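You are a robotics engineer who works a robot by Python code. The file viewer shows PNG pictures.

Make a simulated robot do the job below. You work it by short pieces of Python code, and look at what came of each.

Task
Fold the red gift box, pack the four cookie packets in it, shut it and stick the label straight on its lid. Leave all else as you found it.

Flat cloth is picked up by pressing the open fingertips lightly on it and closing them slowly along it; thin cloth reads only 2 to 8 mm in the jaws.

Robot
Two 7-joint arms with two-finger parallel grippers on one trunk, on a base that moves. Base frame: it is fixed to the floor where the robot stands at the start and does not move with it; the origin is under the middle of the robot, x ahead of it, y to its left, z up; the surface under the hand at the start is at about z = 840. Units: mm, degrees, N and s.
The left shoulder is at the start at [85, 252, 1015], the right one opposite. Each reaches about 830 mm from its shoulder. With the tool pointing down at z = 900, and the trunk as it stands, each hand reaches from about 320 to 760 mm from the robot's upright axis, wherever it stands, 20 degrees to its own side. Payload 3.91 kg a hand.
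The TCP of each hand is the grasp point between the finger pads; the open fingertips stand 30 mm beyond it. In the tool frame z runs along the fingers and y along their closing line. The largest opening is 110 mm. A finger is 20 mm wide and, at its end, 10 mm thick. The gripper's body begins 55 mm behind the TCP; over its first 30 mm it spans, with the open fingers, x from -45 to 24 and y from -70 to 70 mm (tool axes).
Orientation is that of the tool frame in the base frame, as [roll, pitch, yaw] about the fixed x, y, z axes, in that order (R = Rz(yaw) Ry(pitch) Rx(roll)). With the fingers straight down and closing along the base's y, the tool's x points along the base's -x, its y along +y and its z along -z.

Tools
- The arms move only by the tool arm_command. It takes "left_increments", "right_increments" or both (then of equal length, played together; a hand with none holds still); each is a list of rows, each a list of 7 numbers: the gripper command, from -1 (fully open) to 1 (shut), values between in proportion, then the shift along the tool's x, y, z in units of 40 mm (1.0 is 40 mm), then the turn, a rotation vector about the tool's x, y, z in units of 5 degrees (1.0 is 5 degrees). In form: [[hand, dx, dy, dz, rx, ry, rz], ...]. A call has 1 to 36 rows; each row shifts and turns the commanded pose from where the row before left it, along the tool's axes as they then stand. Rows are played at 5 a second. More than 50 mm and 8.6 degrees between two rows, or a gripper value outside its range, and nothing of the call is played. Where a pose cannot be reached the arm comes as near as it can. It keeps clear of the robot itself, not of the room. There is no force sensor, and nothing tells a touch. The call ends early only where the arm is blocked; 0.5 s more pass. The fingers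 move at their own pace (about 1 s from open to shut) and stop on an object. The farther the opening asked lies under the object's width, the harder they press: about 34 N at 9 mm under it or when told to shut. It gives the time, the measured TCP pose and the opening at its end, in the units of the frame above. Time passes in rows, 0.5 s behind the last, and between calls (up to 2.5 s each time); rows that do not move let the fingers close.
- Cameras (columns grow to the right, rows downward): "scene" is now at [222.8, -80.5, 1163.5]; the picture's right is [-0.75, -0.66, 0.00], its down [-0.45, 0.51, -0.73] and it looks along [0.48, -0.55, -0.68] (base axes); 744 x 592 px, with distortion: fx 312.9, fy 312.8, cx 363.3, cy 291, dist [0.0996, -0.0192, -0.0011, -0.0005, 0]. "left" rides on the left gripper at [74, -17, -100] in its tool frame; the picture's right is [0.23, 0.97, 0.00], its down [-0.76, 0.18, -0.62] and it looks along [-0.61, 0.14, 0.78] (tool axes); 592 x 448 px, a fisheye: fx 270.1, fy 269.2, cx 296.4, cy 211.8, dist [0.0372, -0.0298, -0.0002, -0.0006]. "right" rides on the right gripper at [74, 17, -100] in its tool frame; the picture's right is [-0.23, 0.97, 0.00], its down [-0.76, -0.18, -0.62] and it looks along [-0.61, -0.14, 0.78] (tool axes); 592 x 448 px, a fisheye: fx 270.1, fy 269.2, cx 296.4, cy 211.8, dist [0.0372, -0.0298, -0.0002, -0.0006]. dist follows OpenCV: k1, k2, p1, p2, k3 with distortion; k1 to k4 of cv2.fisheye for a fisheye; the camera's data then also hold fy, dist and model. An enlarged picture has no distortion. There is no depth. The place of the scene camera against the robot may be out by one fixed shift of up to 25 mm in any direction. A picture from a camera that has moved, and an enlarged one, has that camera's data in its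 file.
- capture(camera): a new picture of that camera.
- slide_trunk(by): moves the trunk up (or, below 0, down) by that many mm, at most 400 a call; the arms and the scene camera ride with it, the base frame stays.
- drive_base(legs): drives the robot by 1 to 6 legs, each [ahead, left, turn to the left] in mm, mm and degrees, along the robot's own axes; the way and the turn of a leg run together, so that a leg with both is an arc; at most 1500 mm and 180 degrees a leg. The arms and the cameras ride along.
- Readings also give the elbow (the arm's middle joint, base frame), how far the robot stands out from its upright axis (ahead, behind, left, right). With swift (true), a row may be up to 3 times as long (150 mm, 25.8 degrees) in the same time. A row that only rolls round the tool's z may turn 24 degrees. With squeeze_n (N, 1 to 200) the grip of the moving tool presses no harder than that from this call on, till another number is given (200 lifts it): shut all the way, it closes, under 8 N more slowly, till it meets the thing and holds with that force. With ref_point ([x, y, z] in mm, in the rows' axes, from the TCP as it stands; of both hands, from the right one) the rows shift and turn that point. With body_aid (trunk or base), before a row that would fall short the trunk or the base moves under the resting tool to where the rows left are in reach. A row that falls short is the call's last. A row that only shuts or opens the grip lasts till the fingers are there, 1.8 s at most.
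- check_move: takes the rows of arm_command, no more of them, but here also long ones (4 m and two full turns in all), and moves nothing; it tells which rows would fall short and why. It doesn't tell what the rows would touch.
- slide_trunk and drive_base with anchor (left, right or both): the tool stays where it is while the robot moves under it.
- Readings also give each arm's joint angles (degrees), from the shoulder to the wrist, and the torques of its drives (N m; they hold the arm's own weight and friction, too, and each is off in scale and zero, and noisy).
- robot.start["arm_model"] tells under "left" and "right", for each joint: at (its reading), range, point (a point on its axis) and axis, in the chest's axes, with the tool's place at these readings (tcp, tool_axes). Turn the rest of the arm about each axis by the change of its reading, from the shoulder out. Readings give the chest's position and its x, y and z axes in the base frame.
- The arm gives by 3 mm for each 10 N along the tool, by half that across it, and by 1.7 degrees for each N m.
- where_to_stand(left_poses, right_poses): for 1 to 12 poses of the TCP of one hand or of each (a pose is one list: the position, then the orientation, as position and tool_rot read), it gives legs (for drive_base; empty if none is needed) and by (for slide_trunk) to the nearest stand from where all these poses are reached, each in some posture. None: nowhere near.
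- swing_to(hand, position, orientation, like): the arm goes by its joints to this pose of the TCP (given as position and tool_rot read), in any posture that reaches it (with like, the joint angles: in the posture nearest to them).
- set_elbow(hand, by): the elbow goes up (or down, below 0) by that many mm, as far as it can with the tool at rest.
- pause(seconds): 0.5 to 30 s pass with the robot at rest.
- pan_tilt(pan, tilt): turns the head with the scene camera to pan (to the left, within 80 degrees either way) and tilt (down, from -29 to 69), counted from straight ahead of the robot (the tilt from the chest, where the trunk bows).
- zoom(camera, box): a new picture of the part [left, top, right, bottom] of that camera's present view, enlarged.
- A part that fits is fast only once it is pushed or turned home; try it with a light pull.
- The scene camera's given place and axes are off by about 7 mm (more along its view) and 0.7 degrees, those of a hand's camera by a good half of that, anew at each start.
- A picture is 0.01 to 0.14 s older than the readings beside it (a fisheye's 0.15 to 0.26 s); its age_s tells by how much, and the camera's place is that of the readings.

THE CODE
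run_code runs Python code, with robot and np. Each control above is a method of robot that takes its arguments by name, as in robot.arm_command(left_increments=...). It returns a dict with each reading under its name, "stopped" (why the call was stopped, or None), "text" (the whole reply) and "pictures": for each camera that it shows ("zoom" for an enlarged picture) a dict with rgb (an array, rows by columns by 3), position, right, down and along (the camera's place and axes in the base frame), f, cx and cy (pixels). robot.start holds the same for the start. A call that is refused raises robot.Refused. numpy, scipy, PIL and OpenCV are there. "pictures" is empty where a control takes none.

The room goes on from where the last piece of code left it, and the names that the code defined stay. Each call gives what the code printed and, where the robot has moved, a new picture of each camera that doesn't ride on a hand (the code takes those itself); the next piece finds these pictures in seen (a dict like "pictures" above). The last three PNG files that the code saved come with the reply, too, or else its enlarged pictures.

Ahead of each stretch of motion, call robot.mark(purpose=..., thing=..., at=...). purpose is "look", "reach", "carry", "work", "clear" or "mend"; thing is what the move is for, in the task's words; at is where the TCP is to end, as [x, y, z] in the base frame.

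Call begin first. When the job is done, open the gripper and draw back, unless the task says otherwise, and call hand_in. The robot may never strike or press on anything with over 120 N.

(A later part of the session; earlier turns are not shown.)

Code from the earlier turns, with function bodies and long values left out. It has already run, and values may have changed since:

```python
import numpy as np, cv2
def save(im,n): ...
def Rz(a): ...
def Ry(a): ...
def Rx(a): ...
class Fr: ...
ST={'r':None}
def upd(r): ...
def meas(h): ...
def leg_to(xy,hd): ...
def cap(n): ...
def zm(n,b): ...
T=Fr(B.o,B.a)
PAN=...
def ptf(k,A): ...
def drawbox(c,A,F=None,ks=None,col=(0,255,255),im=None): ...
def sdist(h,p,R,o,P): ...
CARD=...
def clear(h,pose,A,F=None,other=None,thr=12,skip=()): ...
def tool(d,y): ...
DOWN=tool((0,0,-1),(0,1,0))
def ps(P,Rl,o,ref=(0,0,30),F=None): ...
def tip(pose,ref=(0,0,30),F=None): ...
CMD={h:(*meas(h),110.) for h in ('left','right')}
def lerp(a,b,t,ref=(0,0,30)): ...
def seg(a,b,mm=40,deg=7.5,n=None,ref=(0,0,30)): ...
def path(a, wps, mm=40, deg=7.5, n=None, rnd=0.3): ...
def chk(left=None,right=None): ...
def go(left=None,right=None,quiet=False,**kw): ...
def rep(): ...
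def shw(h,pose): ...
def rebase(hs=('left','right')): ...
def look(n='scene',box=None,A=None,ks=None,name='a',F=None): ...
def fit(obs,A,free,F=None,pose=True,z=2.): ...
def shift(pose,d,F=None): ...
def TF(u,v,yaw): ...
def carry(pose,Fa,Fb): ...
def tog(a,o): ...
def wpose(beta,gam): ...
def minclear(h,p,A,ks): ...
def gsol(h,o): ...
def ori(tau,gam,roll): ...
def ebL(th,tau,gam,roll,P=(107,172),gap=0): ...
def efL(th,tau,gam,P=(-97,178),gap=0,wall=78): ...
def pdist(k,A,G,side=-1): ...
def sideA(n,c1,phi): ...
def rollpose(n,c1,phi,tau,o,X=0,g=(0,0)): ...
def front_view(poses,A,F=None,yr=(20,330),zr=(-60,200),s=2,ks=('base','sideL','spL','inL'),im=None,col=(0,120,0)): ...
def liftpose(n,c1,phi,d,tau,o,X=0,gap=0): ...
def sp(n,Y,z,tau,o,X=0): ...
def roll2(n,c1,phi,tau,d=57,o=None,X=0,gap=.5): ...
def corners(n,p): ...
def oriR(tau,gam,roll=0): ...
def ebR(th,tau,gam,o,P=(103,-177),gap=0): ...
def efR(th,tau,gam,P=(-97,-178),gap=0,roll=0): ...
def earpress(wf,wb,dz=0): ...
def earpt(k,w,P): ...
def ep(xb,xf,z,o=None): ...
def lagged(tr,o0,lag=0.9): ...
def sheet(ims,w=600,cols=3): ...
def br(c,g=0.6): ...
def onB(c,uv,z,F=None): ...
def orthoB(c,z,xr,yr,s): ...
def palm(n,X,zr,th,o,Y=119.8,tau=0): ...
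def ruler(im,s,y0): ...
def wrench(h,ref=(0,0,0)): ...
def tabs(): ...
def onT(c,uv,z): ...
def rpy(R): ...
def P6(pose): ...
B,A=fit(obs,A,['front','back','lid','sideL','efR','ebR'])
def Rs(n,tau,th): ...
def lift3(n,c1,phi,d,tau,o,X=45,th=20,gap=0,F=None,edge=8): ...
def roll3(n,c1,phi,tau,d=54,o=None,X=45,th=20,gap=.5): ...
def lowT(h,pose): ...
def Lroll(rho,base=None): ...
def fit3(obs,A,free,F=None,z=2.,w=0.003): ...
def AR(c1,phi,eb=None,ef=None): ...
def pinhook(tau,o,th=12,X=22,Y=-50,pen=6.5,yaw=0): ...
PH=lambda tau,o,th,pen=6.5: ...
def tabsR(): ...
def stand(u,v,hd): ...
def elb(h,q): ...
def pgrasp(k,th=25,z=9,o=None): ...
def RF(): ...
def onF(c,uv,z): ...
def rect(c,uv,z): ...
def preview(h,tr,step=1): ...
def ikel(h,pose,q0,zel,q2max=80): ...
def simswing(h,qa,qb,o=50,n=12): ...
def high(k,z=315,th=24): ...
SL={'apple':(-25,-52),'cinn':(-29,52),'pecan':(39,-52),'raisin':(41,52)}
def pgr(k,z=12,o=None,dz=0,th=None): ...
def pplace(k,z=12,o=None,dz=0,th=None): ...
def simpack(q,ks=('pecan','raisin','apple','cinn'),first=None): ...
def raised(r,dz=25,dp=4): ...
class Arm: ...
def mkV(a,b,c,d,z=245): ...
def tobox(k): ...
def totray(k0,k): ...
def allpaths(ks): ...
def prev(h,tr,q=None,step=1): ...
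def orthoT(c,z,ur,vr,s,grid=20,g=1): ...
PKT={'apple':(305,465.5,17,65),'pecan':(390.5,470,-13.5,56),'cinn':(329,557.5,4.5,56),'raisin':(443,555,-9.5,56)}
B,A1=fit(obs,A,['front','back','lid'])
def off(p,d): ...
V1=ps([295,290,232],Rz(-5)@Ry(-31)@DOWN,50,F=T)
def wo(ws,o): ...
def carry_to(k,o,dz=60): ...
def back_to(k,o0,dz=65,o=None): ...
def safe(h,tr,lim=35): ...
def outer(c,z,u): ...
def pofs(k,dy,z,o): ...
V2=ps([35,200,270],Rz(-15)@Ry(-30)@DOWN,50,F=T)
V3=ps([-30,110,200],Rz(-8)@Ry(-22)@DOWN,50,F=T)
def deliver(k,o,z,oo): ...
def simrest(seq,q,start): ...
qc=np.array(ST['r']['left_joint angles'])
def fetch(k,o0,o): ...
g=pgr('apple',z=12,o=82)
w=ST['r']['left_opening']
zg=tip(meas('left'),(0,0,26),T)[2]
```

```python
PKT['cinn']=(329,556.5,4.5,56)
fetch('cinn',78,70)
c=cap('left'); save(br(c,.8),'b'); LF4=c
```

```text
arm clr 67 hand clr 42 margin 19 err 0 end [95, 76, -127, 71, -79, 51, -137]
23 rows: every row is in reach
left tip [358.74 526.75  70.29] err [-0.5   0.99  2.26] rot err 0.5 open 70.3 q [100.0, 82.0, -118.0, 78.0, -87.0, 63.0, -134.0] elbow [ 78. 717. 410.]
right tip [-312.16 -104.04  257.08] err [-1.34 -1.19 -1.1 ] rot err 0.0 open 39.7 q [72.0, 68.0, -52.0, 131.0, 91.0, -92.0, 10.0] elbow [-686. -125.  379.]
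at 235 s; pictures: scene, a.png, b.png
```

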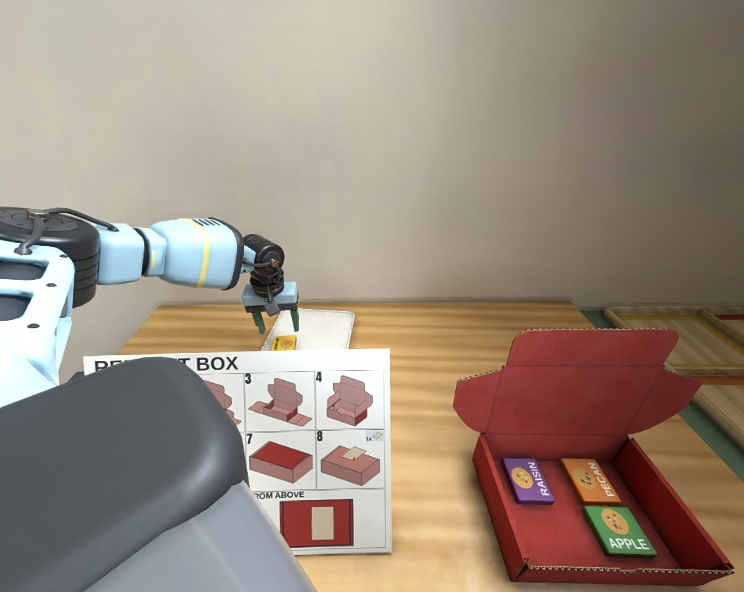

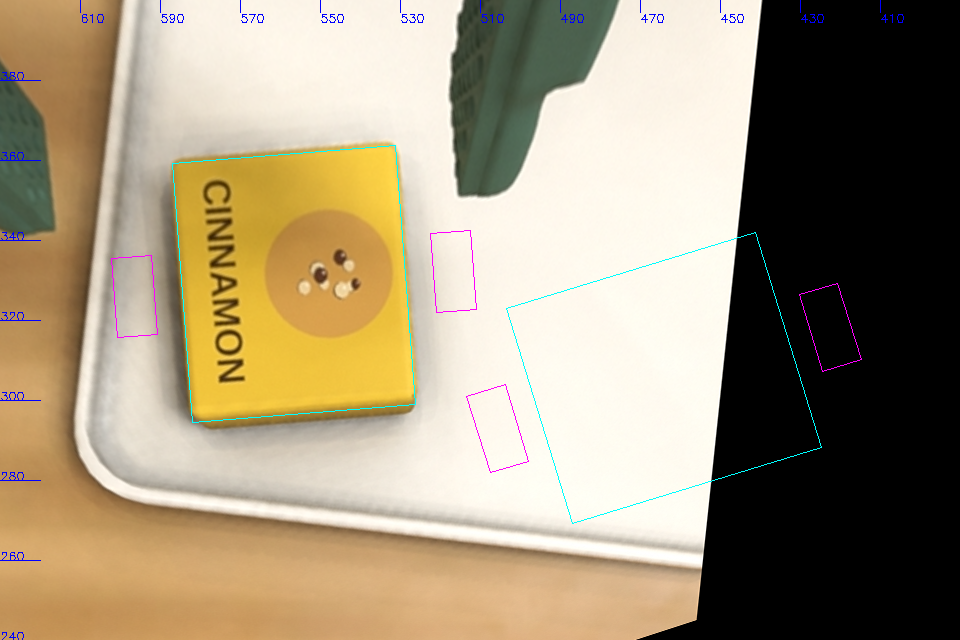

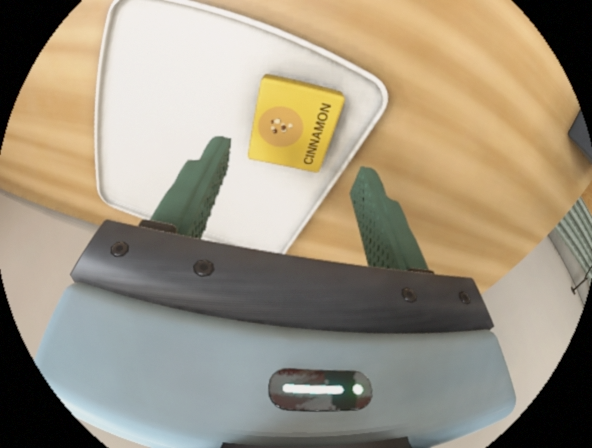

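```python
g=pofs('cinn',-2.5,11.5,70)
go([lerp(CMD['left'],g,.5),lerp(CMD['left'],g,.87),g,g,tog(g,51.5)],[CMD['right']])
w=ST['r']['left_opening']; zg=tip(meas('left'),(0,0,26),T)[2]; print(w,zg)
if 54.5<w<59: ok=deliver('cinn',51.5,zg-2.2,69)
print(ok); c=look('left',[130,0,480,260],None,name='a')
```

```text
left tip [357.5  522.13   8.08] err [-1.92 -1.19  0.56] rot err 0.4 open 56.4 q [94.0, 76.0, -124.0, 72.0, -81.0, 52.0, -136.0] elbow [ 93. 686. 400.]
right tip [-312.22 -103.79  256.78] err [-1.39 -0.99 -1.4 ] rot err 0.1 open 39.7 q [72.0, 68.0, -52.0, 131.0, 91.0, -92.0, 10.0] elbow [-688. -121.  379.]
56.4 12.073541926691064
['TABLE:5', 'TABLE:5', 'TABLE:5']
arm clr 19 hand clr 42 margin 19 err 0 end [85, 10, -109, 80, -102, 70, -59]
None
at 237 s; pictures: scene, a.png
```

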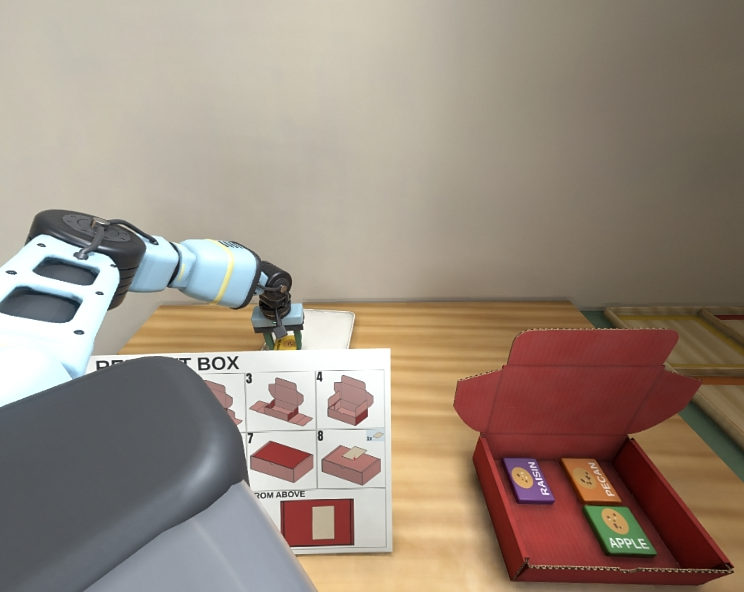

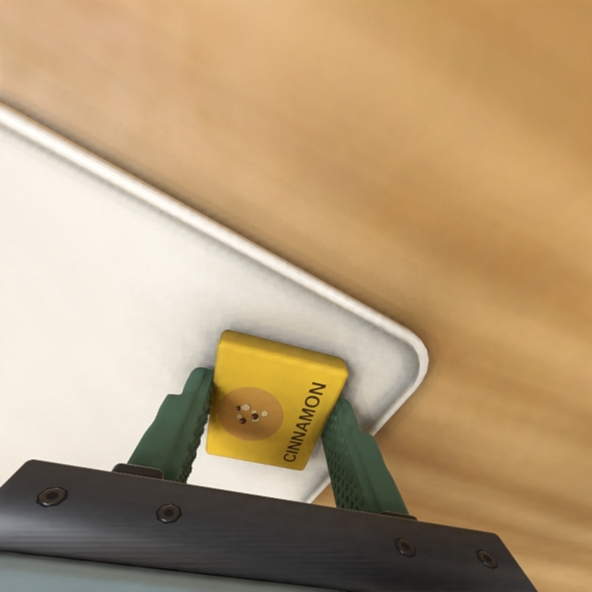

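```python
robot.mark(purpose='carry',thing='cookie packet (cinnamon)',at=pplace('cinn')[0].round().tolist())
r=upd(robot.set_elbow(hand='left',by=18)); print(r['stopped'])
ok=deliver('cinn',51.5,zg-2.2,69)
print(ok); c=look('left',[130,0,480,260],None,name='a')
```

```text
None
['TABLE:5', 'TABLE:5', 'TABLE:5']
arm clr 51 hand clr 42 margin 6 err 0 end [93, 7, -120, 81, -93, 61, -57]
26 rows: every row is in reach
left tip [-28.34  34.97   6.99] err [ 0.17 -0.88  1.09] rot err 0.5 open 68.2 q [84.0, 10.0, -107.0, 80.0, -104.0, 71.0, -59.0] elbow [ 40. 328. 339.]
right tip [-310.93 -103.55  256.38] err [-0.11 -0.75 -1.8 ] rot err 0.1 open 39.7 q [72.0, 68.0, -52.0, 131.0, 91.0, -92.0, 10.0] elbow [-686. -124.  380.]
True
at 243 s; pictures: scene, a.png
```

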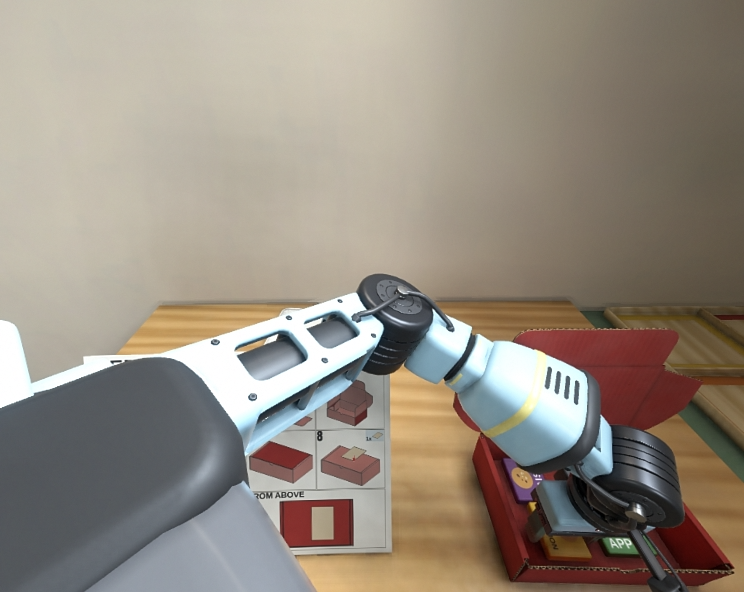

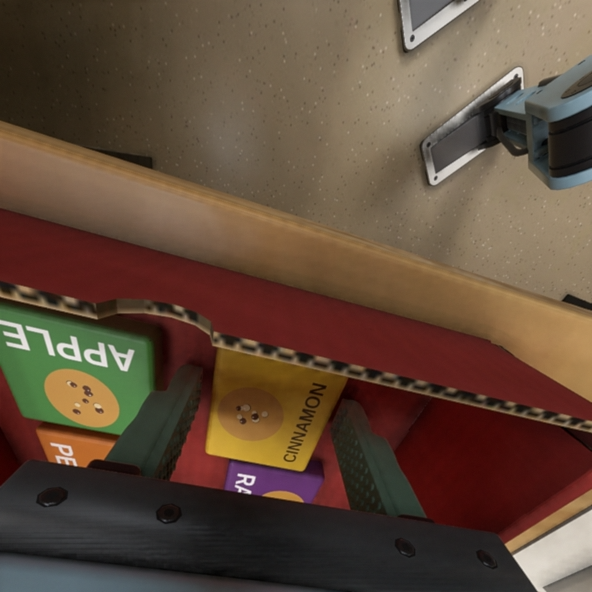

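```python
def AL(beta,dl=0,t=0,dr=None): return {**A,'lid':90+beta-A['back'],'dustL':dl,'dustR':dl if dr is None else dr,'tuck':t}
def flap(n,beta,dl,o=0,r=102,w=34,gam=14,back=0):
    s=1 if n=='L' else -1; Rp,t=ptf('dust'+n,AL(beta,dl)); g=np.radians(gam); z=np.array([-np.cos(g),-s*np.sin(g),0]); Rt=tool(z,(0,0,1))
    return ps(Rp@(np.array([152+r,s*(112+w),1])-z*back)+t,Rp@Rt,o)
b0=A['back']+A['lid']-90; print('beta0',b0)
FP=[(b0,0),(b0,7),(b0,14),(b0+.5,21),(b0+1,28),(b0+1.5,35),(b0+2,42),(b0+2.5,49),(b0+3,56),(b0+3.5,63),(b0+4,70),(b0+5,77),(b0+6.5,84),(3,90),(8,94),(15,96),(22,96),(29,96),(36,96),(43,96),(49,96),(54,95),(58,94)]
def Lpin(pen=6,X=0): return ps([X,124,75.5-pen],Rx(-35)@Ry(-20)@Rz(180)@DOWN,2,ref=(-8,2.5,30))
for b,d in FP[::3]+[FP[-1]]:
    l,r_=flap('L',b,d,3),flap('R',b,d,3); print(round(b),d,clear('left',l,AL(b,d),other=r_,thr=12,skip=('dustL',)),clear('right',r_,AL(b,d),thr=12,skip=('dustR',)))
print(clear('left',Lpin(0),AL(58,89),thr=10))
r_keep=ST['r']
def travel(F): return ps([400,235,275],Rx(-12)@Ry(-10)@Rz(80)@DOWN,26,F=F),ps([400,-235,275],Rx(12)@Ry(-10)@Rz(80)@DOWN,26,F=F)
tL,tR=travel(RF())
pL=path(CMD['left'],[shift(CMD['left'],[-5,0,120]),tL],mm=40,deg=8); pR=path(CMD['right'],[tR],mm=40,deg=8)
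qL=prev('left',pL,step=2); qR=Arm('right',ST['r']).run(np.array(ST['r']['right_joint angles']),pR)[-1][0]; print(qR.round())
for u in (-470,-500,-530):
    ST['r']=r_keep; ST['r']=stand(u,35,0); t2=travel(TF(u,35,0))
    for h,n,q,p0 in (('left','L',qL,t2[0]),('right','R',qR,t2[1])):
        tr=path(p0,[flap(n,b0,0,26,back=60),flap(n,b0,0,26)],mm=35,deg=8)+[flap(n,b,d) for b,d in FP]
        o=Arm(h,ST['r']).run(q,tr); Q=np.array([x[0] for x in o]); print(u,h,round(shw(h,flap(n,b0,0))),'clr',round(min(x[2] for x in o)),'err',round(max(x[1] for x in o)),Q.min(0).round().astype(int).tolist(),Q.max(0).round().astype(int).tolist())
ST['r']=r_keep
```

```text
beta0 -6.29228261567259
-6 0 [] []
-6 21 [] []
-4 42 [] []
-3 63 [] []
0 84 [] ['tuck/hous:12']
15 96 [] ['tuck/hous:8']
36 96 [] ['tuck/hous:8']
54 95 [] ['tuck/hous:9']
58 94 [] ['tuck/hous:9']
['dustL/tip:4', 'sideL/tip:1', 'spL/tip:1', 'inL/tip:4', 'CARD:18']
[-59.  66.  44.] [87, 12, -105, 85, -101, 74, -58] e 0 armclr 30 elb [ 49. 332. 360.] card 189 []
[-57.  73. 118.] [94, 16, -101, 92, -96, 80, -55] e 0 armclr 69 elb [ 65. 345. 401.] card 188 []
[-27. 117. 169.] [98, 28, -98, 104, -94, 80, -48] e 0 armclr 88 elb [100. 409. 425.] card 142 []
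[  8. 166. 211.] [101, 42, -94, 113, -91, 80, -43] e 0 armclr 110 elb [122. 486. 440.] card 91 []
[ 44. 216. 254.] [104, 56, -91, 119, -87, 80, -40] e 0 armclr 119 elb [124. 565. 449.] card 64 []
[ 78.  55. -54. 121.  87. -97. -18.]
-470 left 564 clr 79 err 20 [95, 0, -147, 68, -164, 71, -50] [108, 56, -90, 127, -74, 103, 159]
-470 right 565 clr 365 err 0 [54, 24, -98, 67, -29, -101, -49] [84, 50, -56, 128, 87, -93, 101]
-500 left 593 clr 81 err 20 [94, 1, -147, 55, -164, 71, -56] [109, 56, -90, 123, -74, 97, 158]
-500 right 595 clr 365 err 0 [55, 19, -95, 54, -26, -101, -56] [86, 51, -56, 123, 87, -88, 100]
-530 left 623 clr 83 err 21 [94, 2, -147, 38, -164, 68, -65] [110, 56, -90, 117, -73, 92, 156]
-530 right 625 clr 365 err 0 [55, 12, -92, 36, -24, -100, -66] [89, 50, -56, 117, 87, -84, 99]
at 243 s; pictures: none, as the robot has not moved
```

```python
def flip(p): return (p[0],p[1]@Rz(180),p[2])
ST['r']=stand(-485,35,0); t2=travel(TF(-485,35,0))
am=Arm('left',ST['r']); amR=Arm('right',ST['r'])
tr=path(t2[1],[flap('R',b0,0,26,back=60),flap('R',b0,0,26)],mm=35,deg=8)+[flap('R',b,d) for b,d in FP]
for x in amR.run(qR,tr)[::3]: print('R',x[0].round().astype(int).tolist(),round(x[1]),x[4].round())
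tr=path(t2[0],[flap('L',b0,0,26,back=60),flap('L',b0,0,26)],mm=35,deg=8)+[flap('L',b,d) for b,d in FP]
for x in am.run(qL,tr)[::3]: print('L',x[0].round().astype(int).tolist(),round(x[1]),x[4].round())
ST['r']=r_keep
```

```text
R [79, 50, -56, 112, 87, -98, -23] 0 [-260. -460.  365.]
R [83, 33, -61, 81, 86, -101, -41] 0 [-197. -379.  366.]
R [81, 22, -65, 62, 83, -96, -52] 0 [-176. -320.  348.]
R [80, 25, -65, 70, 81, -94, -34] 0 [-183. -337.  342.]
R [78, 28, -64, 82, 76, -92, -7] 0 [-193. -355.  333.]
R [76, 29, -65, 90, 70, -93, 20] 0 [-197. -358.  327.]
R [75, 27, -66, 94, 63, -96, 46] 0 [-194. -348.  321.]
R [72, 27, -68, 105, 50, -98, 70] 0 [-201. -349.  305.]
R [65, 32, -78, 122, 22, -94, 85] 0 [-230. -374.  272.]
R [57, 34, -90, 124, -13, -92, 96] 0 [-260. -381.  235.]
L [105, 56, -90, 112, -82, 81, -40] 0 [-275.  542.  451.]
L [101, 37, -91, 82, -76, 84, -47] 0 [-201.  459.  444.]
L [95, 25, -93, 63, -75, 82, -53] 0 [-170.  395.  408.]
L [96, 28, -94, 70, -77, 78, -34] 0 [-177.  412.  414.]
L [98, 31, -97, 82, -83, 73, -5] 0 [-185.  431.  424.]
L [100, 32, -100, 90, -90, 71, 25] 0 [-186.  432.  435.]
L [102, 29, -103, 94, -96, 72, 54] 0 [-181.  421.  443.]
L [103, 29, -106, 105, -110, 73, 86] 0 [-180.  417.  447.]
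L [99, 29, -115, 122, -144, 79, 114] 0 [-179.  419.  423.]
L [109, 4, -147, 124, -161, 89, 157] 0 [-154.  290.  466.]
at 243 s; pictures: none, as the robot has not moved
```

```python
def flapL(b,d,o=0,back=0): return flap('L',b,d,o,r=106,w=41,gam=4,back=back)
def flapR(b,d,o=0,back=0): return flap('R',b,d,o,r=102,w=35,gam=15,back=back)
FP=[(b0,0),(b0,7),(b0,14),(b0+.5,21),(b0+1,28),(b0+1.5,35),(b0+2,42),(b0+2.5,49),(b0+3,56),(b0+3.5,63),(b0+4,70),(b0+5,77),(b0+6.5,84),(3,90),(8,94),(15,95),(22,95),(29,95),(35,94),(41,93)]
for b,d in FP[::4]+[FP[-1]]: print(round(b),d,clear('left',flapL(b,d,3),AL(b,d),other=flapR(b,d,3),thr=14,skip=('dustL',)))
for u,v in ((-485,25),(-505,25),(-505,-10)):
    ST['r']=r_keep; ST['r']=stand(u,v,0); t2=travel(TF(u,v,0)); am=Arm('left',ST['r'])
    tr=path(t2[0],[flapL(b0,0,26,60),flapL(b0,0,26)],mm=35,deg=8)+[shift(flapL(b,d),[10*i/19,-30*i/19,0]) for i,(b,d) in enumerate(FP)]
    o=am.run(qL,tr); print(u,v,round(shw('left',flapL(b0,0))),round(min(x[2] for x in o)))
    for x in o[-7::2]: print('  L',x[0].round().astype(int).tolist(),round(x[1]),x[4].round())
ST['r']=r_keep
```

```text
-6 0 ['tuck/cam:12']
-5 28 []
-3 56 []
0 84 []
22 95 []
41 93 []
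-485 25 581 100
  L [102, 24, -102, 89, -91, 77, 66] 0 [-170.  382.  445.]
  L [103, 26, -107, 104, -107, 72, 87] 0 [-175.  395.  449.]
  L [102, 27, -112, 116, -129, 73, 106] 0 [-175.  398.  439.]
  L [98, 24, -118, 122, -149, 80, 117] 0 [-171.  387.  415.]
-505 25 601 104
  L [102, 22, -102, 84, -90, 77, 62] 0 [-186.  371.  444.]
  L [103, 25, -107, 99, -105, 71, 83] 0 [-193.  389.  449.]
  L [102, 26, -112, 112, -128, 71, 103] 0 [-194.  394.  440.]
  L [98, 24, -118, 118, -148, 77, 115] 0 [-191.  387.  417.]
-505 -10 598 106
  L [102, 27, -102, 86, -91, 77, 60] 0 [-196.  364.  442.]
  L [103, 31, -106, 102, -106, 71, 81] 0 [-205.  384.  444.]
  L [101, 33, -111, 115, -130, 71, 100] 0 [-209.  394.  432.]
  L [96, 32, -117, 121, -151, 76, 111] 0 [-208.  391.  407.]
at 243 s; pictures: none, as the robot has not moved
```

```python
def sweep(leg,pl,pr,el=None,Aa=None):
    F0=RF()
    for t in np.linspace(0,1,7):
        a=np.radians(leg[2]) or 1e-6; th=a*t; V=np.array([[np.sin(th),-(1-np.cos(th))],[1-np.cos(th),np.sin(th)]])/a; d=V@np.array(leg[:2])
        F=Fr(F0.w([*d,0]),F0.a+leg[2]*t); l=carry(pl,F0,F); r_=carry(pr,F0,F)
        print(T.l(F.o)[:2].round(),'L',tip(l,F=T).round(),round(min(sdist('left',*l,T.w(CARD)).values())),clear('left',l,Aa or A,thr=40),'R',tip(r_,F=T).round(),clear('right',r_,Aa or A,thr=40), '' if el is None else T.l(F.w(F0.l(el))).round())
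leg=leg_to(T.w([-485,20,0]),T.a); print(leg)
tL,tR=travel(RF())
pL=path(CMD['left'],[shift(CMD['left'],[-5,0,120]),tL],mm=40,deg=8); pR=path(CMD['right'],[tR],n=len(pL))
sweep(leg,tL,tR); print(sum([clear('left',p,A,thr=12,skip=('base',)) for p in pL],[])); r=chk(pL,pR)
```

```text
[43.17395595161854, -363.8830596824265, 45.699999999999996]
[-386.  363.] L [ 61. 241. 275.] 48 [] R [-275.  -88.  275.] [] 
[-421.  313.] L [ 39. 251. 275.] 50 [] R [-251. -119.  275.] [] 
[-449.  259.] L [ 14. 259. 275.] 63 [] R [-224. -147.  275.] [] 
[-470.  201.] L [-10. 263. 275.] 73 [] R [-193. -170.  275.] [] 
[-483.  142.] L [-36. 263. 275.] 87 [] R [-159. -190.  275.] [] 
[-488.   81.] L [-61. 261. 275.] 105 [] R [-123. -205.  275.] [] 
[-485.   20.] L [-85. 255. 275.] 126 [] R [ -85. -215.  275.] [] 
[]
10 rows: every row is in reach
at 243 s; pictures: scene
```

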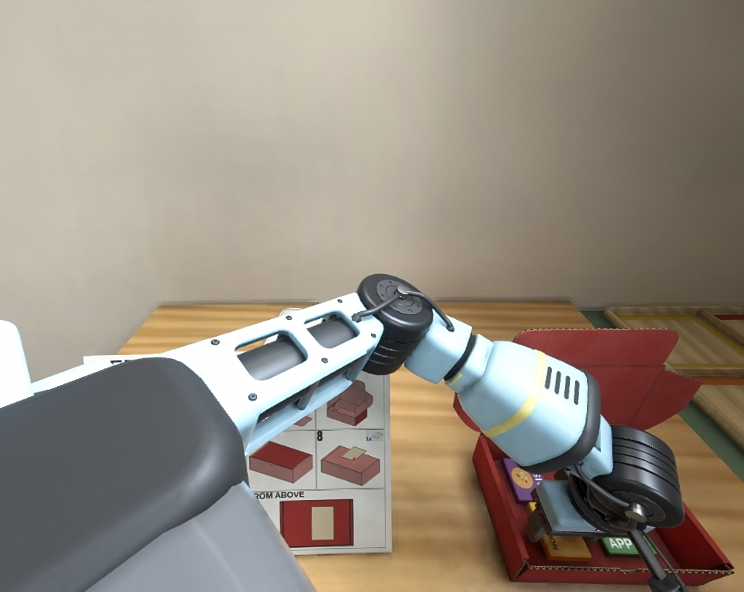

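```python
robot.mark(purpose='clear',thing='cookie packets',at=tL[0].round().tolist())
go(pL,pR)
LF5=cap('left'); save(br(LF5,.8),'a'); print(T.l(LF5['position']))
```

```text
left tip [ 91.65 209.26 274.44] err [ 0.82 -1.15 -0.6 ] rot err 0.5 open 26.3 q [106.0, 62.0, -89.0, 121.0, -84.0, 80.0, -39.0] elbow [121. 601. 453.]
right tip [-246.38 -119.12  274.06] err [-0.3  -1.98 -1.  ] rot err 0.5 open 25.8 q [77.0, 56.0, -54.0, 121.0, 87.0, -97.0, -19.0] elbow [-616. -141.  368.]
[ 16.38 224.54 417.32]
at 247 s; pictures: scene, a.png
```

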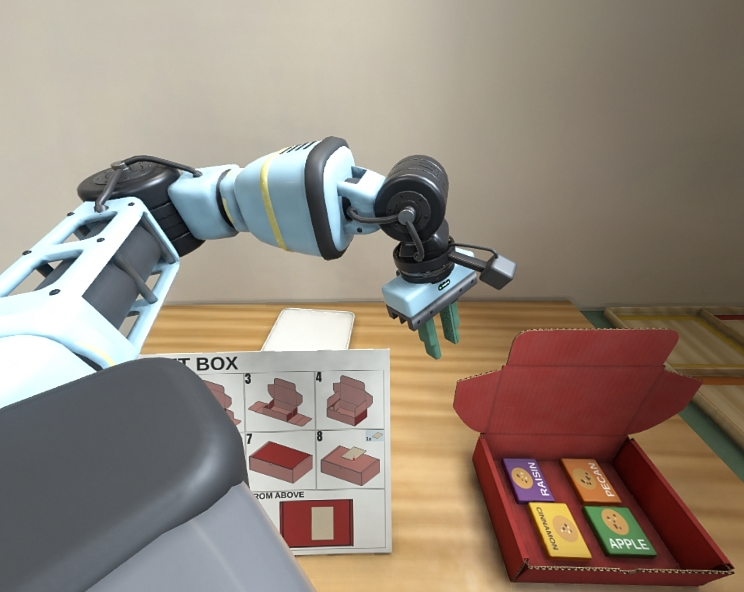

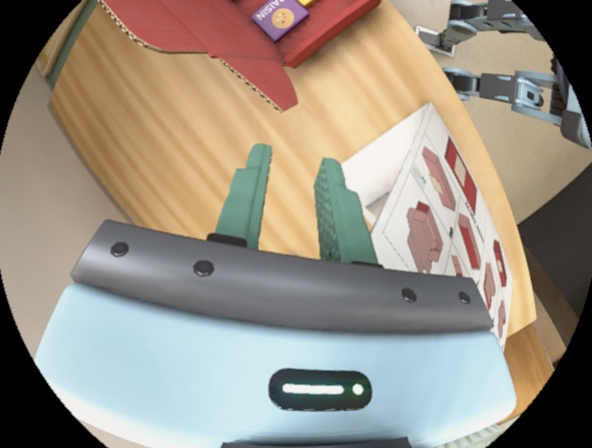

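```python
robot.mark(purpose='reach',thing='red gift box: dust flaps of the lid',at=flapL(b0,0)[0].round().tolist())
r=upd(robot.drive_base(legs=[leg])); print(r['stopped'],r['robot x, y, heading'],T.l([*r['robot x, y, heading'][:2],0])); rebase(); rep()
r=upd(robot.pan_tilt(pan=0,tilt=48))
```

```text
None [-1.5, -221.7, -14.9] [-486.1    20.79 -840.6 ]
left tip [-55.06 231.33 274.65] err [0. 0. 0.] rot err 0.0 open 26.3 q [106.0, 62.0, -89.0, 121.0, -84.0, 80.0, -39.0] elbow [-303.  552.  450.]
right tip [ -53.93 -239.48  274.76] err [0. 0. 0.] rot err 0.0 open 25.8 q [77.0, 56.0, -54.0, 121.0, 87.0, -97.0, -19.0] elbow [-282. -493.  370.]
at 252 s; pictures: scene
```

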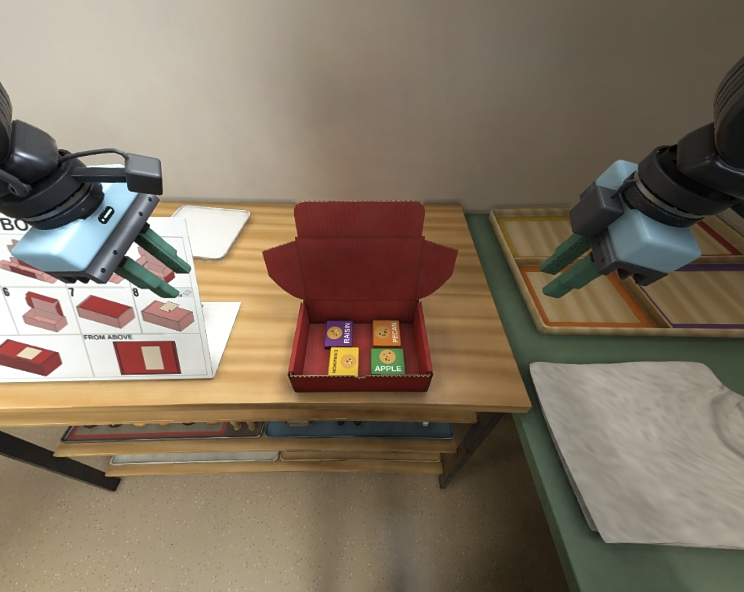

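```python
sb=zm('scene',[245,195,475,400]); save(br(sb,.7),'a'); cr=cap('right'); cl=cap('left'); save(br(cr,.7),'b'); save(br(cl,.7),'c')
```

```text
at 252 s; pictures: a.png, b.png, c.png
```

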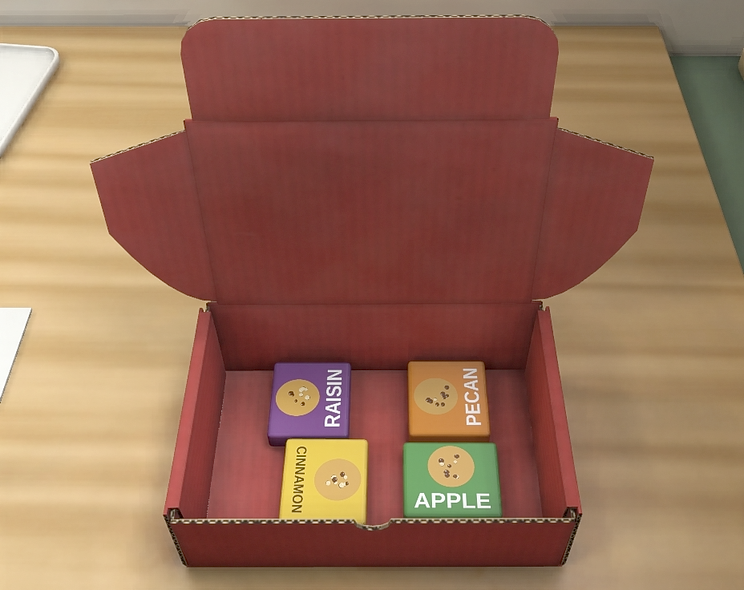

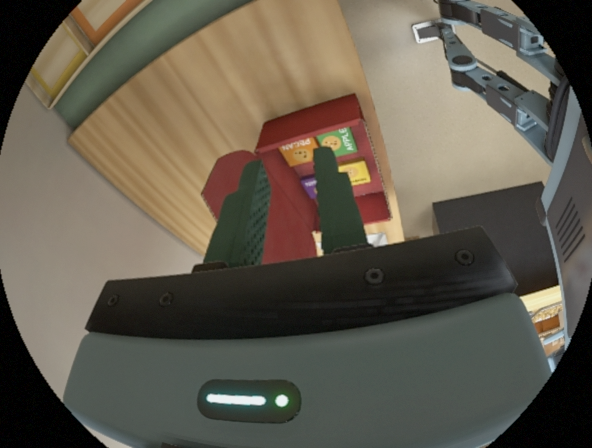

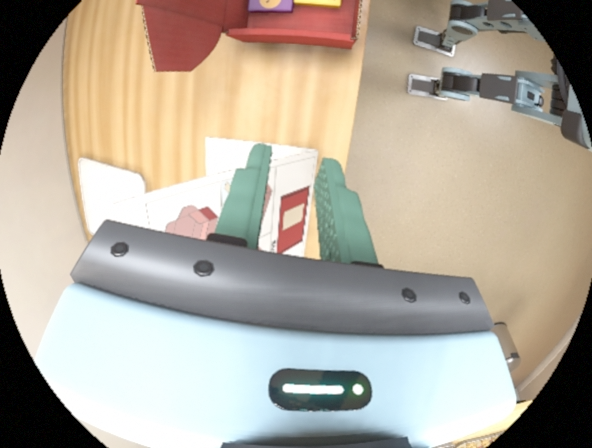

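```python
zl=zm('left',[125,0,375,90]); zr=zm('right',[190,85,400,235]); save(br(zl,.7),'a'); save(br(zr,.6),'b')
obs=[(sb,'front',(-152,120),[173,521],1),(sb,'front',(-152,-120),[572,521],1),(sb,'sideL',(-80,123),[186,563],1),(sb,'sideR',(-80,-123),[563,563],1),(sb,'sideL',(-80,196.5),[166,517],1),(sb,'sideR',(-80,-196.5),[579,516],1),
(sb,'sideR',(80,-196.5),[548,309],1),(sb,'sideL',(80,196.5),[201,309],1),(sb,'lid',(306.5,112),[187,120],1),(sb,'lid',(306.5,-112),[556,119],1),(sb,'base',(77.6,-114),[526,371]),(sb,'base',(77.6,114),[226,371]),
(sb,'dustL',(277,175.5),[91,163],1),(sb,'dustL',(219,175.5),[108,232],1),(sb,'dustR',(277,-175.5),[653,158],1),(sb,'dustR',(219,-175.5),[637,231],1),(sb,'back',(152,120),[206,303],1),(sb,'back',(152,-120),[542,303],1)]
Bo=B; B,A1=fit(obs,A,['front','back','lid','dustL','dustR']); print(Bo.l(B.o))
save(np.hstack([drawbox(zl,A1,B,['sideL','lid','dustL','back']),drawbox(zr,A1,B,['sideR','lid','dustR','back','front'])]),'c')
```

```text
fit: T pos [-29.2   31.41   0.  ] yaw 0.5 {'front': 86.0, 'efL': 90.0, 'efR': 90.0, 'ebR': 90.0, 'back': 85.2, 'lid': -0.9, 'tuck': 0.0, 'ebL': 90.0, 'sideL': 90.0, 'spL': 90.0, 'inL': 90.0, 'sideR': 90.0, 'spR': 90.0, 'inR': 90.0, 'dustL': 1.4, 'dustR': 0.2} rms 0.78 max 2.4
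[-0.3   1.46  0.  ]
at 252 s; pictures: a.png, b.png, c.png
```

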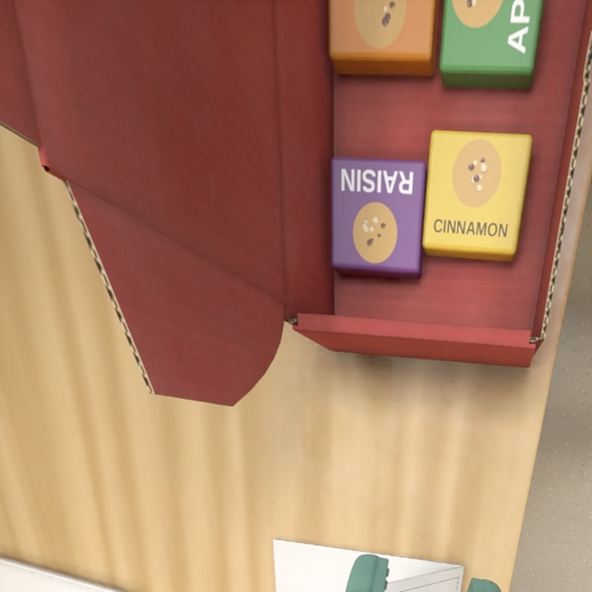

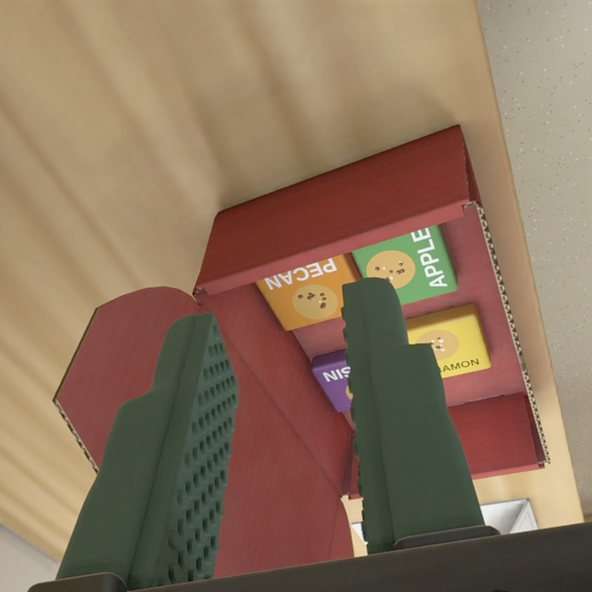

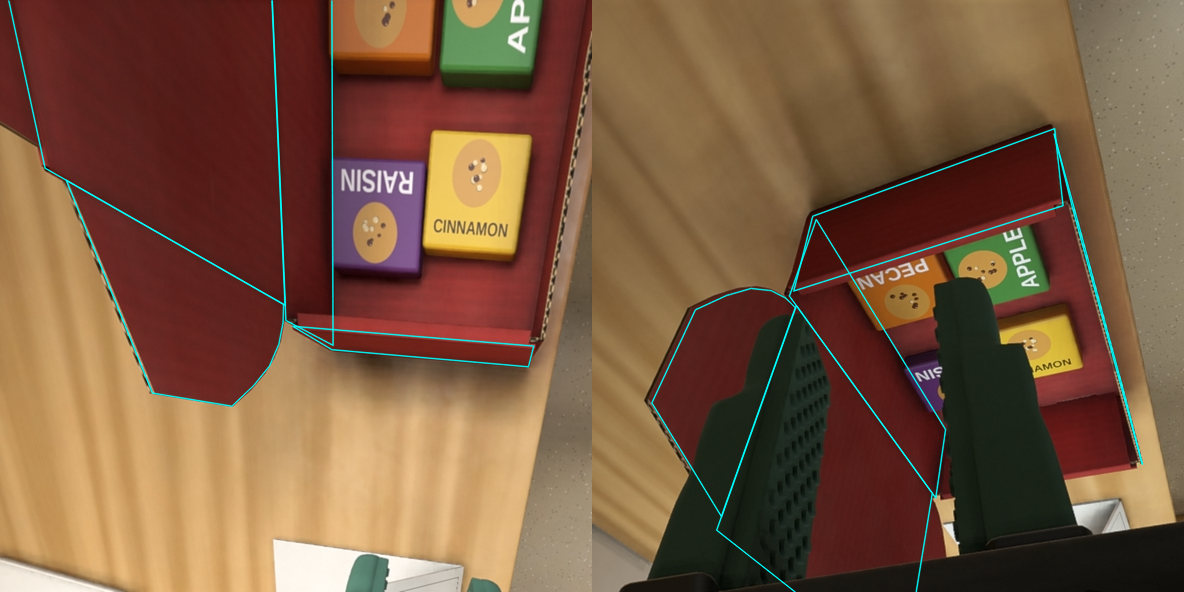

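```python
for k in ('front','back','lid'): A[k]=A1[k]
b0=A['back']+A['lid']-90
FP=[(b0,0),(b0,7),(b0,14),(b0+.5,21),(b0+1,28),(b0+1.5,35),(b0+2,42),(b0+2.5,49),(b0+3,56),(b0+3.5,63),(b0+4,70),(b0+5,77),(b0+6.5,84),(4,89.5),(9.5,94),(16,95),(22.5,95),(29,95),(35,94),(41,93)]
aL=path(CMD['left'],[flapL(b0,0,26,85),flapL(b0,0,26)],mm=32,deg=7); aR=path(CMD['right'],[flapR(b0,0,26,85),flapR(b0,0,26)],n=len(aL),mm=32,deg=7)
print(len(aL),len(aR),sum([clear('left',p,A,thr=10) for p in aL],[]),sum([clear('right',p,A,thr=10) for p in aR],[]))
DS=np.array([10,-28,0.]); sh=lambda i: DS*min(1,i/15)
fL=[shift(flapL(b,d),sh(i)) for i,(b,d) in enumerate(FP)]; fR=[shift(flapR(b,d),sh(i)) for i,(b,d) in enumerate(FP)]
r=chk(aL+fL,aR+fR+[shift(flapR(b,92),DS) for b in (47,53,58)])
if 'short' not in r['text']:
    go(aL,aR)
    zl=zm('left',[200,60,420,260]); zr=zm('right',[180,60,400,260]); save(np.hstack([drawbox(zl,A,B,['lid','dustL']),drawbox(zr,A,B,['lid','dustR'])]),'a')
```

```text
8 8 [] []
31 rows: every row is in reach
left tip [ 96.3  150.29 181.4 ] err [ 0.71 -2.82  2.18] rot err 0.5 open 26.3 q [98.0, 22.0, -96.0, 63.0, -80.0, 87.0, -50.0] elbow [-169.  372.  422.]
right tip [  94.74 -147.32  180.15] err [-0.49 -0.31  4.91] rot err 0.3 open 25.8 q [81.0, 22.0, -64.0, 64.0, 83.0, -96.0, -51.0] elbow [-174. -332.  346.]
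at 254 s; pictures: scene, a.png
```

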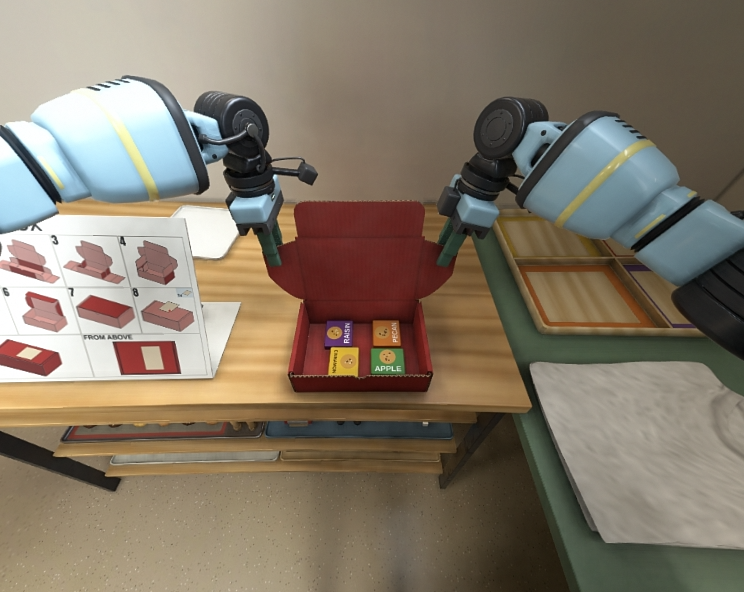

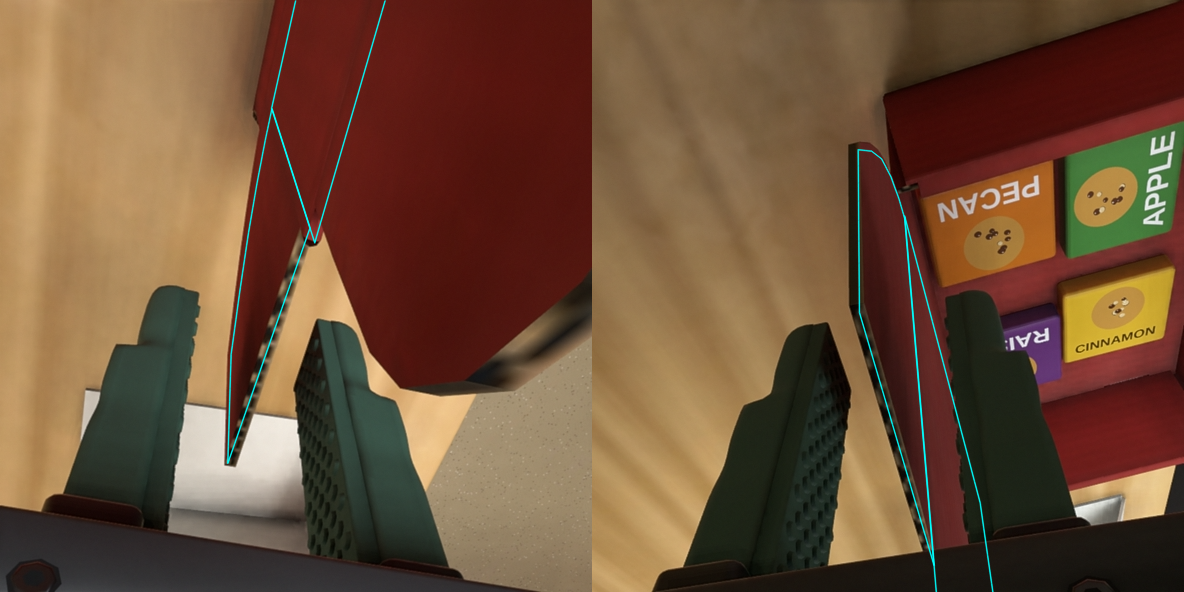

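```python
print(FP, DS, b0)
print(len(fL),len(fR))
print(A)
c=cap('scene'); save(c['rgb'],'a')
cl=cap('left'); save(cl['rgb'],'b')
cr=cap('right'); save(cr['rgb'],'c')
```

```text
[(np.float64(-5.630194395678785), 0), (np.float64(-5.630194395678785), 7), (np.float64(-5.630194395678785), 14), (np.float64(-5.130194395678785), 21), (np.float64(-4.630194395678785), 28), (np.float64(-4.130194395678785), 35), (np.float64(-3.630194395678785), 42), (np.float64(-3.130194395678785), 49), (np.float64(-2.630194395678785), 56), (np.float64(-2.130194395678785), 63), (np.float64(-1.6301943956787852), 70), (np.float64(-0.6301943956787852), 77), (np.float64(0.8698056043212148), 84), (4, 89.5), (9.5, 94), (16, 95), (22.5, 95), (29, 95), (35, 94), (41, 93)] [ 10. -28.   0.] -5.630194395678785
20 20
{'front': np.float64(86.0434228954088), 'efL': 90, 'efR': 90, 'ebR': 90, 'back': np.float64(85.2209385297482), 'lid': np.float64(-0.8511329254269795), 'tuck': 0, 'ebL': 90, 'sideL': 90, 'spL': 90, 'inL': 90, 'sideR': 90, 'spR': 90, 'inR': 90, 'dustL': 0, 'dustR': 0}
at 254 s; pictures: a.png, b.png, c.png
```

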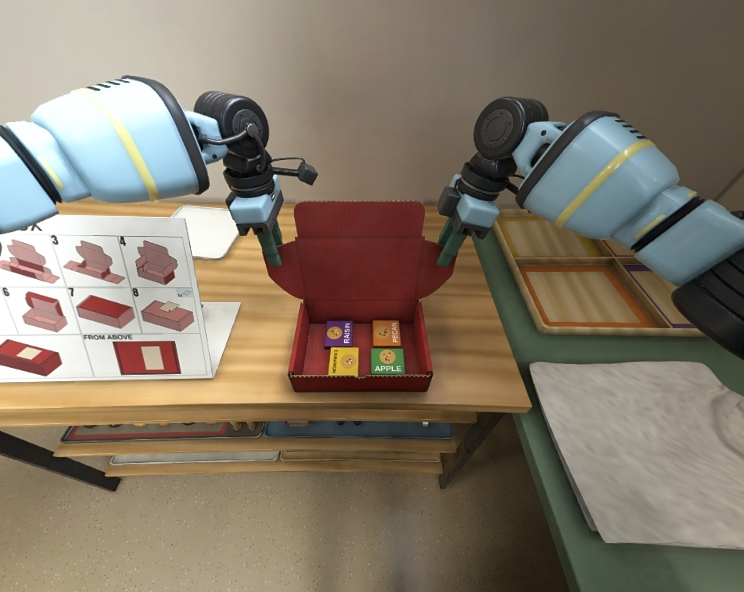

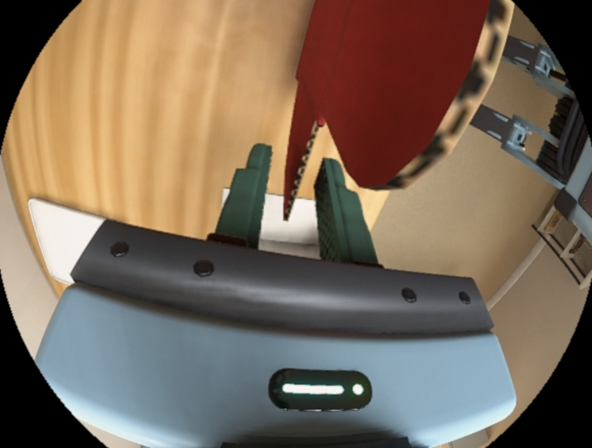

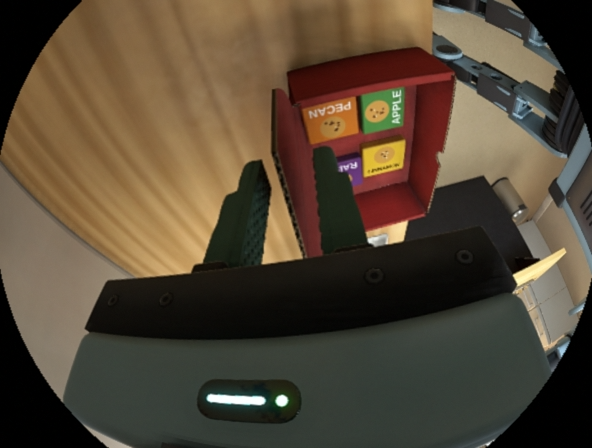

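```python
for k in ['lid','tuck','dustL','dustR','front','back']: print(k,PAN[k])
z=zm('scene',[0,210,230,390]); save(z['rgb'],'a')
```

```text
lid ([(152, -112), (306.5, -112), (306.5, 112), (152, 112)], 'back', (152, 0), (0, -1, 0))
tuck ([(306.5, -107), (356, -107), (368, -102), (373, -90), (373, 90), (368, 102), (356, 107), (306.5, 107)], 'lid', (306.5, 0), (0, -1, 0))
dustL ([(154, 112), (156, 122), (163, 135), (176, 149), (195, 162), (219, 175.5), (277, 175.5), (299, 112)], 'lid', (0, 112), (1, 0, 0))
dustR ([(154, -112), (156, -122), (163, -135), (176, -149), (195, -162), (219, -175.5), (277, -175.5), (299, -112)], 'lid', (0, -112), (-1, 0, 0))
front ([(-79, -120), (-152, -120), (-152, 120), (-79, 120)], 'base', (-79, 0), (0, 1, 0))
back ([(79, -120), (152, -120), (152, 120), (79, 120)], 'base', (79, 0), (0, -1, 0))
at 254 s; pictures: a.png
```

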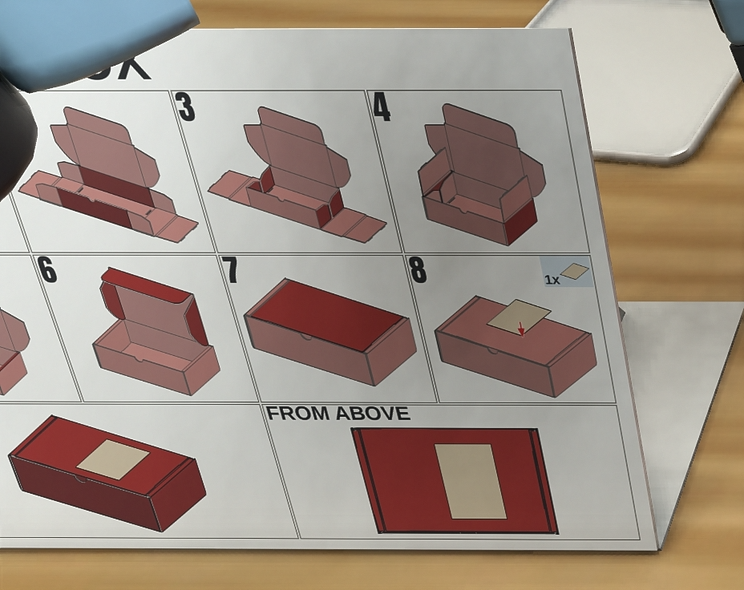

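```python
robot.mark(purpose='work',thing='dust flaps of the gift box lid',at=fR[14][0].tolist())
go([tog(CMD['left'],0)],[tog(CMD['right'],0)])
go(fL[:15],fR[:15])
for h in ('left','right'): print(h,wrench(h)[:2])
print([ (tip(a)-tip(flapR(*fp))).round(1) for a,fp in zip(fR,FP)][10:])
B1=Fr(B.w((tip(fR[14])-tip(flapR(*FP[14])))),B.a)
c=look('scene',[230,180,500,400],AL(*FP[14]),['lid','tuck','dustL','dustR','front','spL','spR'],'a',B1)
cl=cap('left'); save(br(cl,1.5) if False else cl['rgb'],'b'); cr=cap('right'); save(cr['rgb'],'c')
```

```text
left tip [ 95.1  151.93 181.99] err [-0.55 -1.18  2.78] rot err 0.5 open 2.2 q [98.0, 23.0, -96.0, 63.0, -80.0, 87.0, -50.0] elbow [-169.  374.  422.]
right tip [  94.62 -147.24  179.95] err [-0.61 -0.24  4.71] rot err 0.3 open 2.0 q [81.0, 22.0, -64.0, 64.0, 83.0, -96.0, -51.0] elbow [-174. -332.  346.]
left tip [ 35.82  83.09 173.67] err [-0.91 -0.09  2.09] rot err 0.5 open 2.2 q [103.0, 25.0, -104.0, 97.0, -99.0, 75.0, 78.0] elbow [-171.  386.  447.]
right tip [  43.39 -136.92  174.97] err [ 0.08 -1.32  6.31] rot err 0.4 open 2.0 q [70.0, 30.0, -65.0, 107.0, 47.0, -97.0, 69.0] elbow [-206. -371.  300.]
left (array([ 4.28,  3.19, -2.18]), array([-0.71,  0.84, -0.39]))
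right (array([-0.31,  4.98,  0.71]), array([-1.03,  0.4 , -0.51]))
[array([  6.7, -18.7,   0. ]), array([  7.3, -20.5,   0. ]), array([  8. , -22.4,   0. ]), array([  8.7, -24.3,   0. ]), array([  9.3, -26.1,   0. ]), array([ 10., -28.,   0.]), array([ 10., -28.,   0.]), array([ 10., -28.,   0.]), array([ 10., -28.,   0.]), array([ 10., -28.,   0.])]
at 259 s; pictures: scene, a.png, b.png, c.png
```

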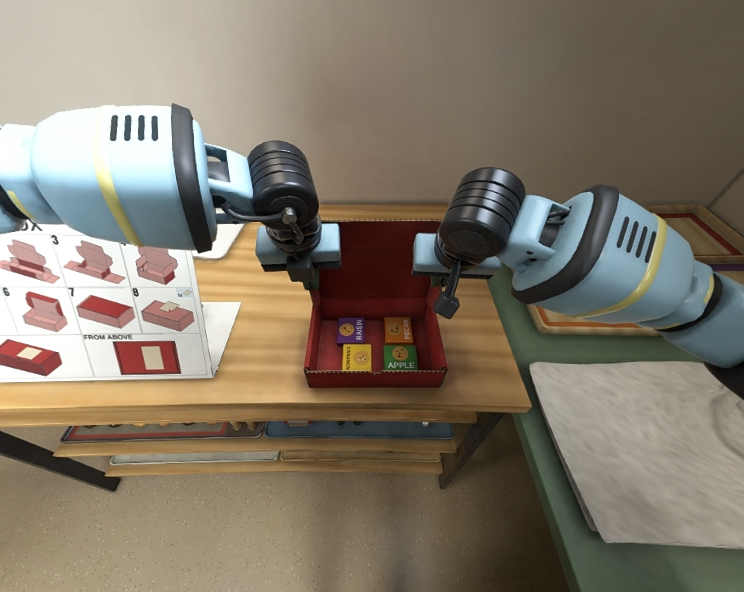

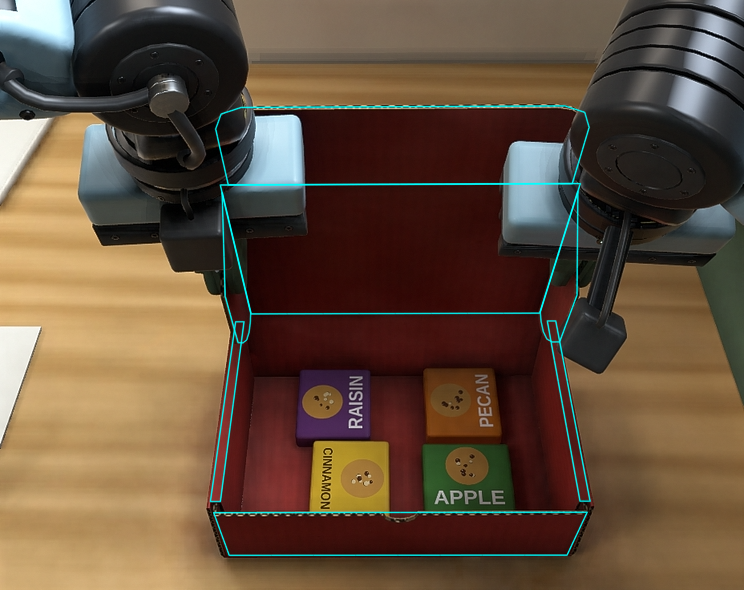

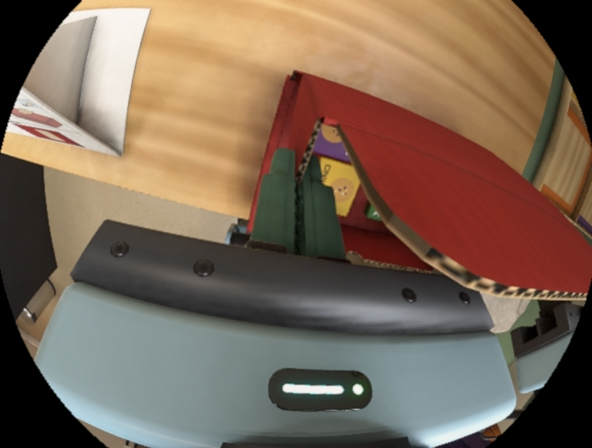

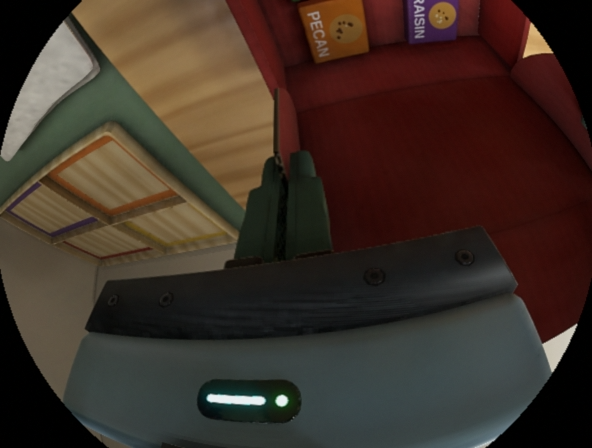

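```python
z1=zm('scene',[290,270,360,330]); z2=zm('scene',[400,270,470,330]); z3=zm('right',[220,20,360,160])
import inspect
g=lambda im:(255*(im/255.)**0.55).astype(np.uint8)
save(g(z1['rgb']),'a'); save(g(z2['rgb']),'b'); save(g(z3['rgb']),'c')
```

```text
at 259 s; pictures: a.png, b.png, c.png
```

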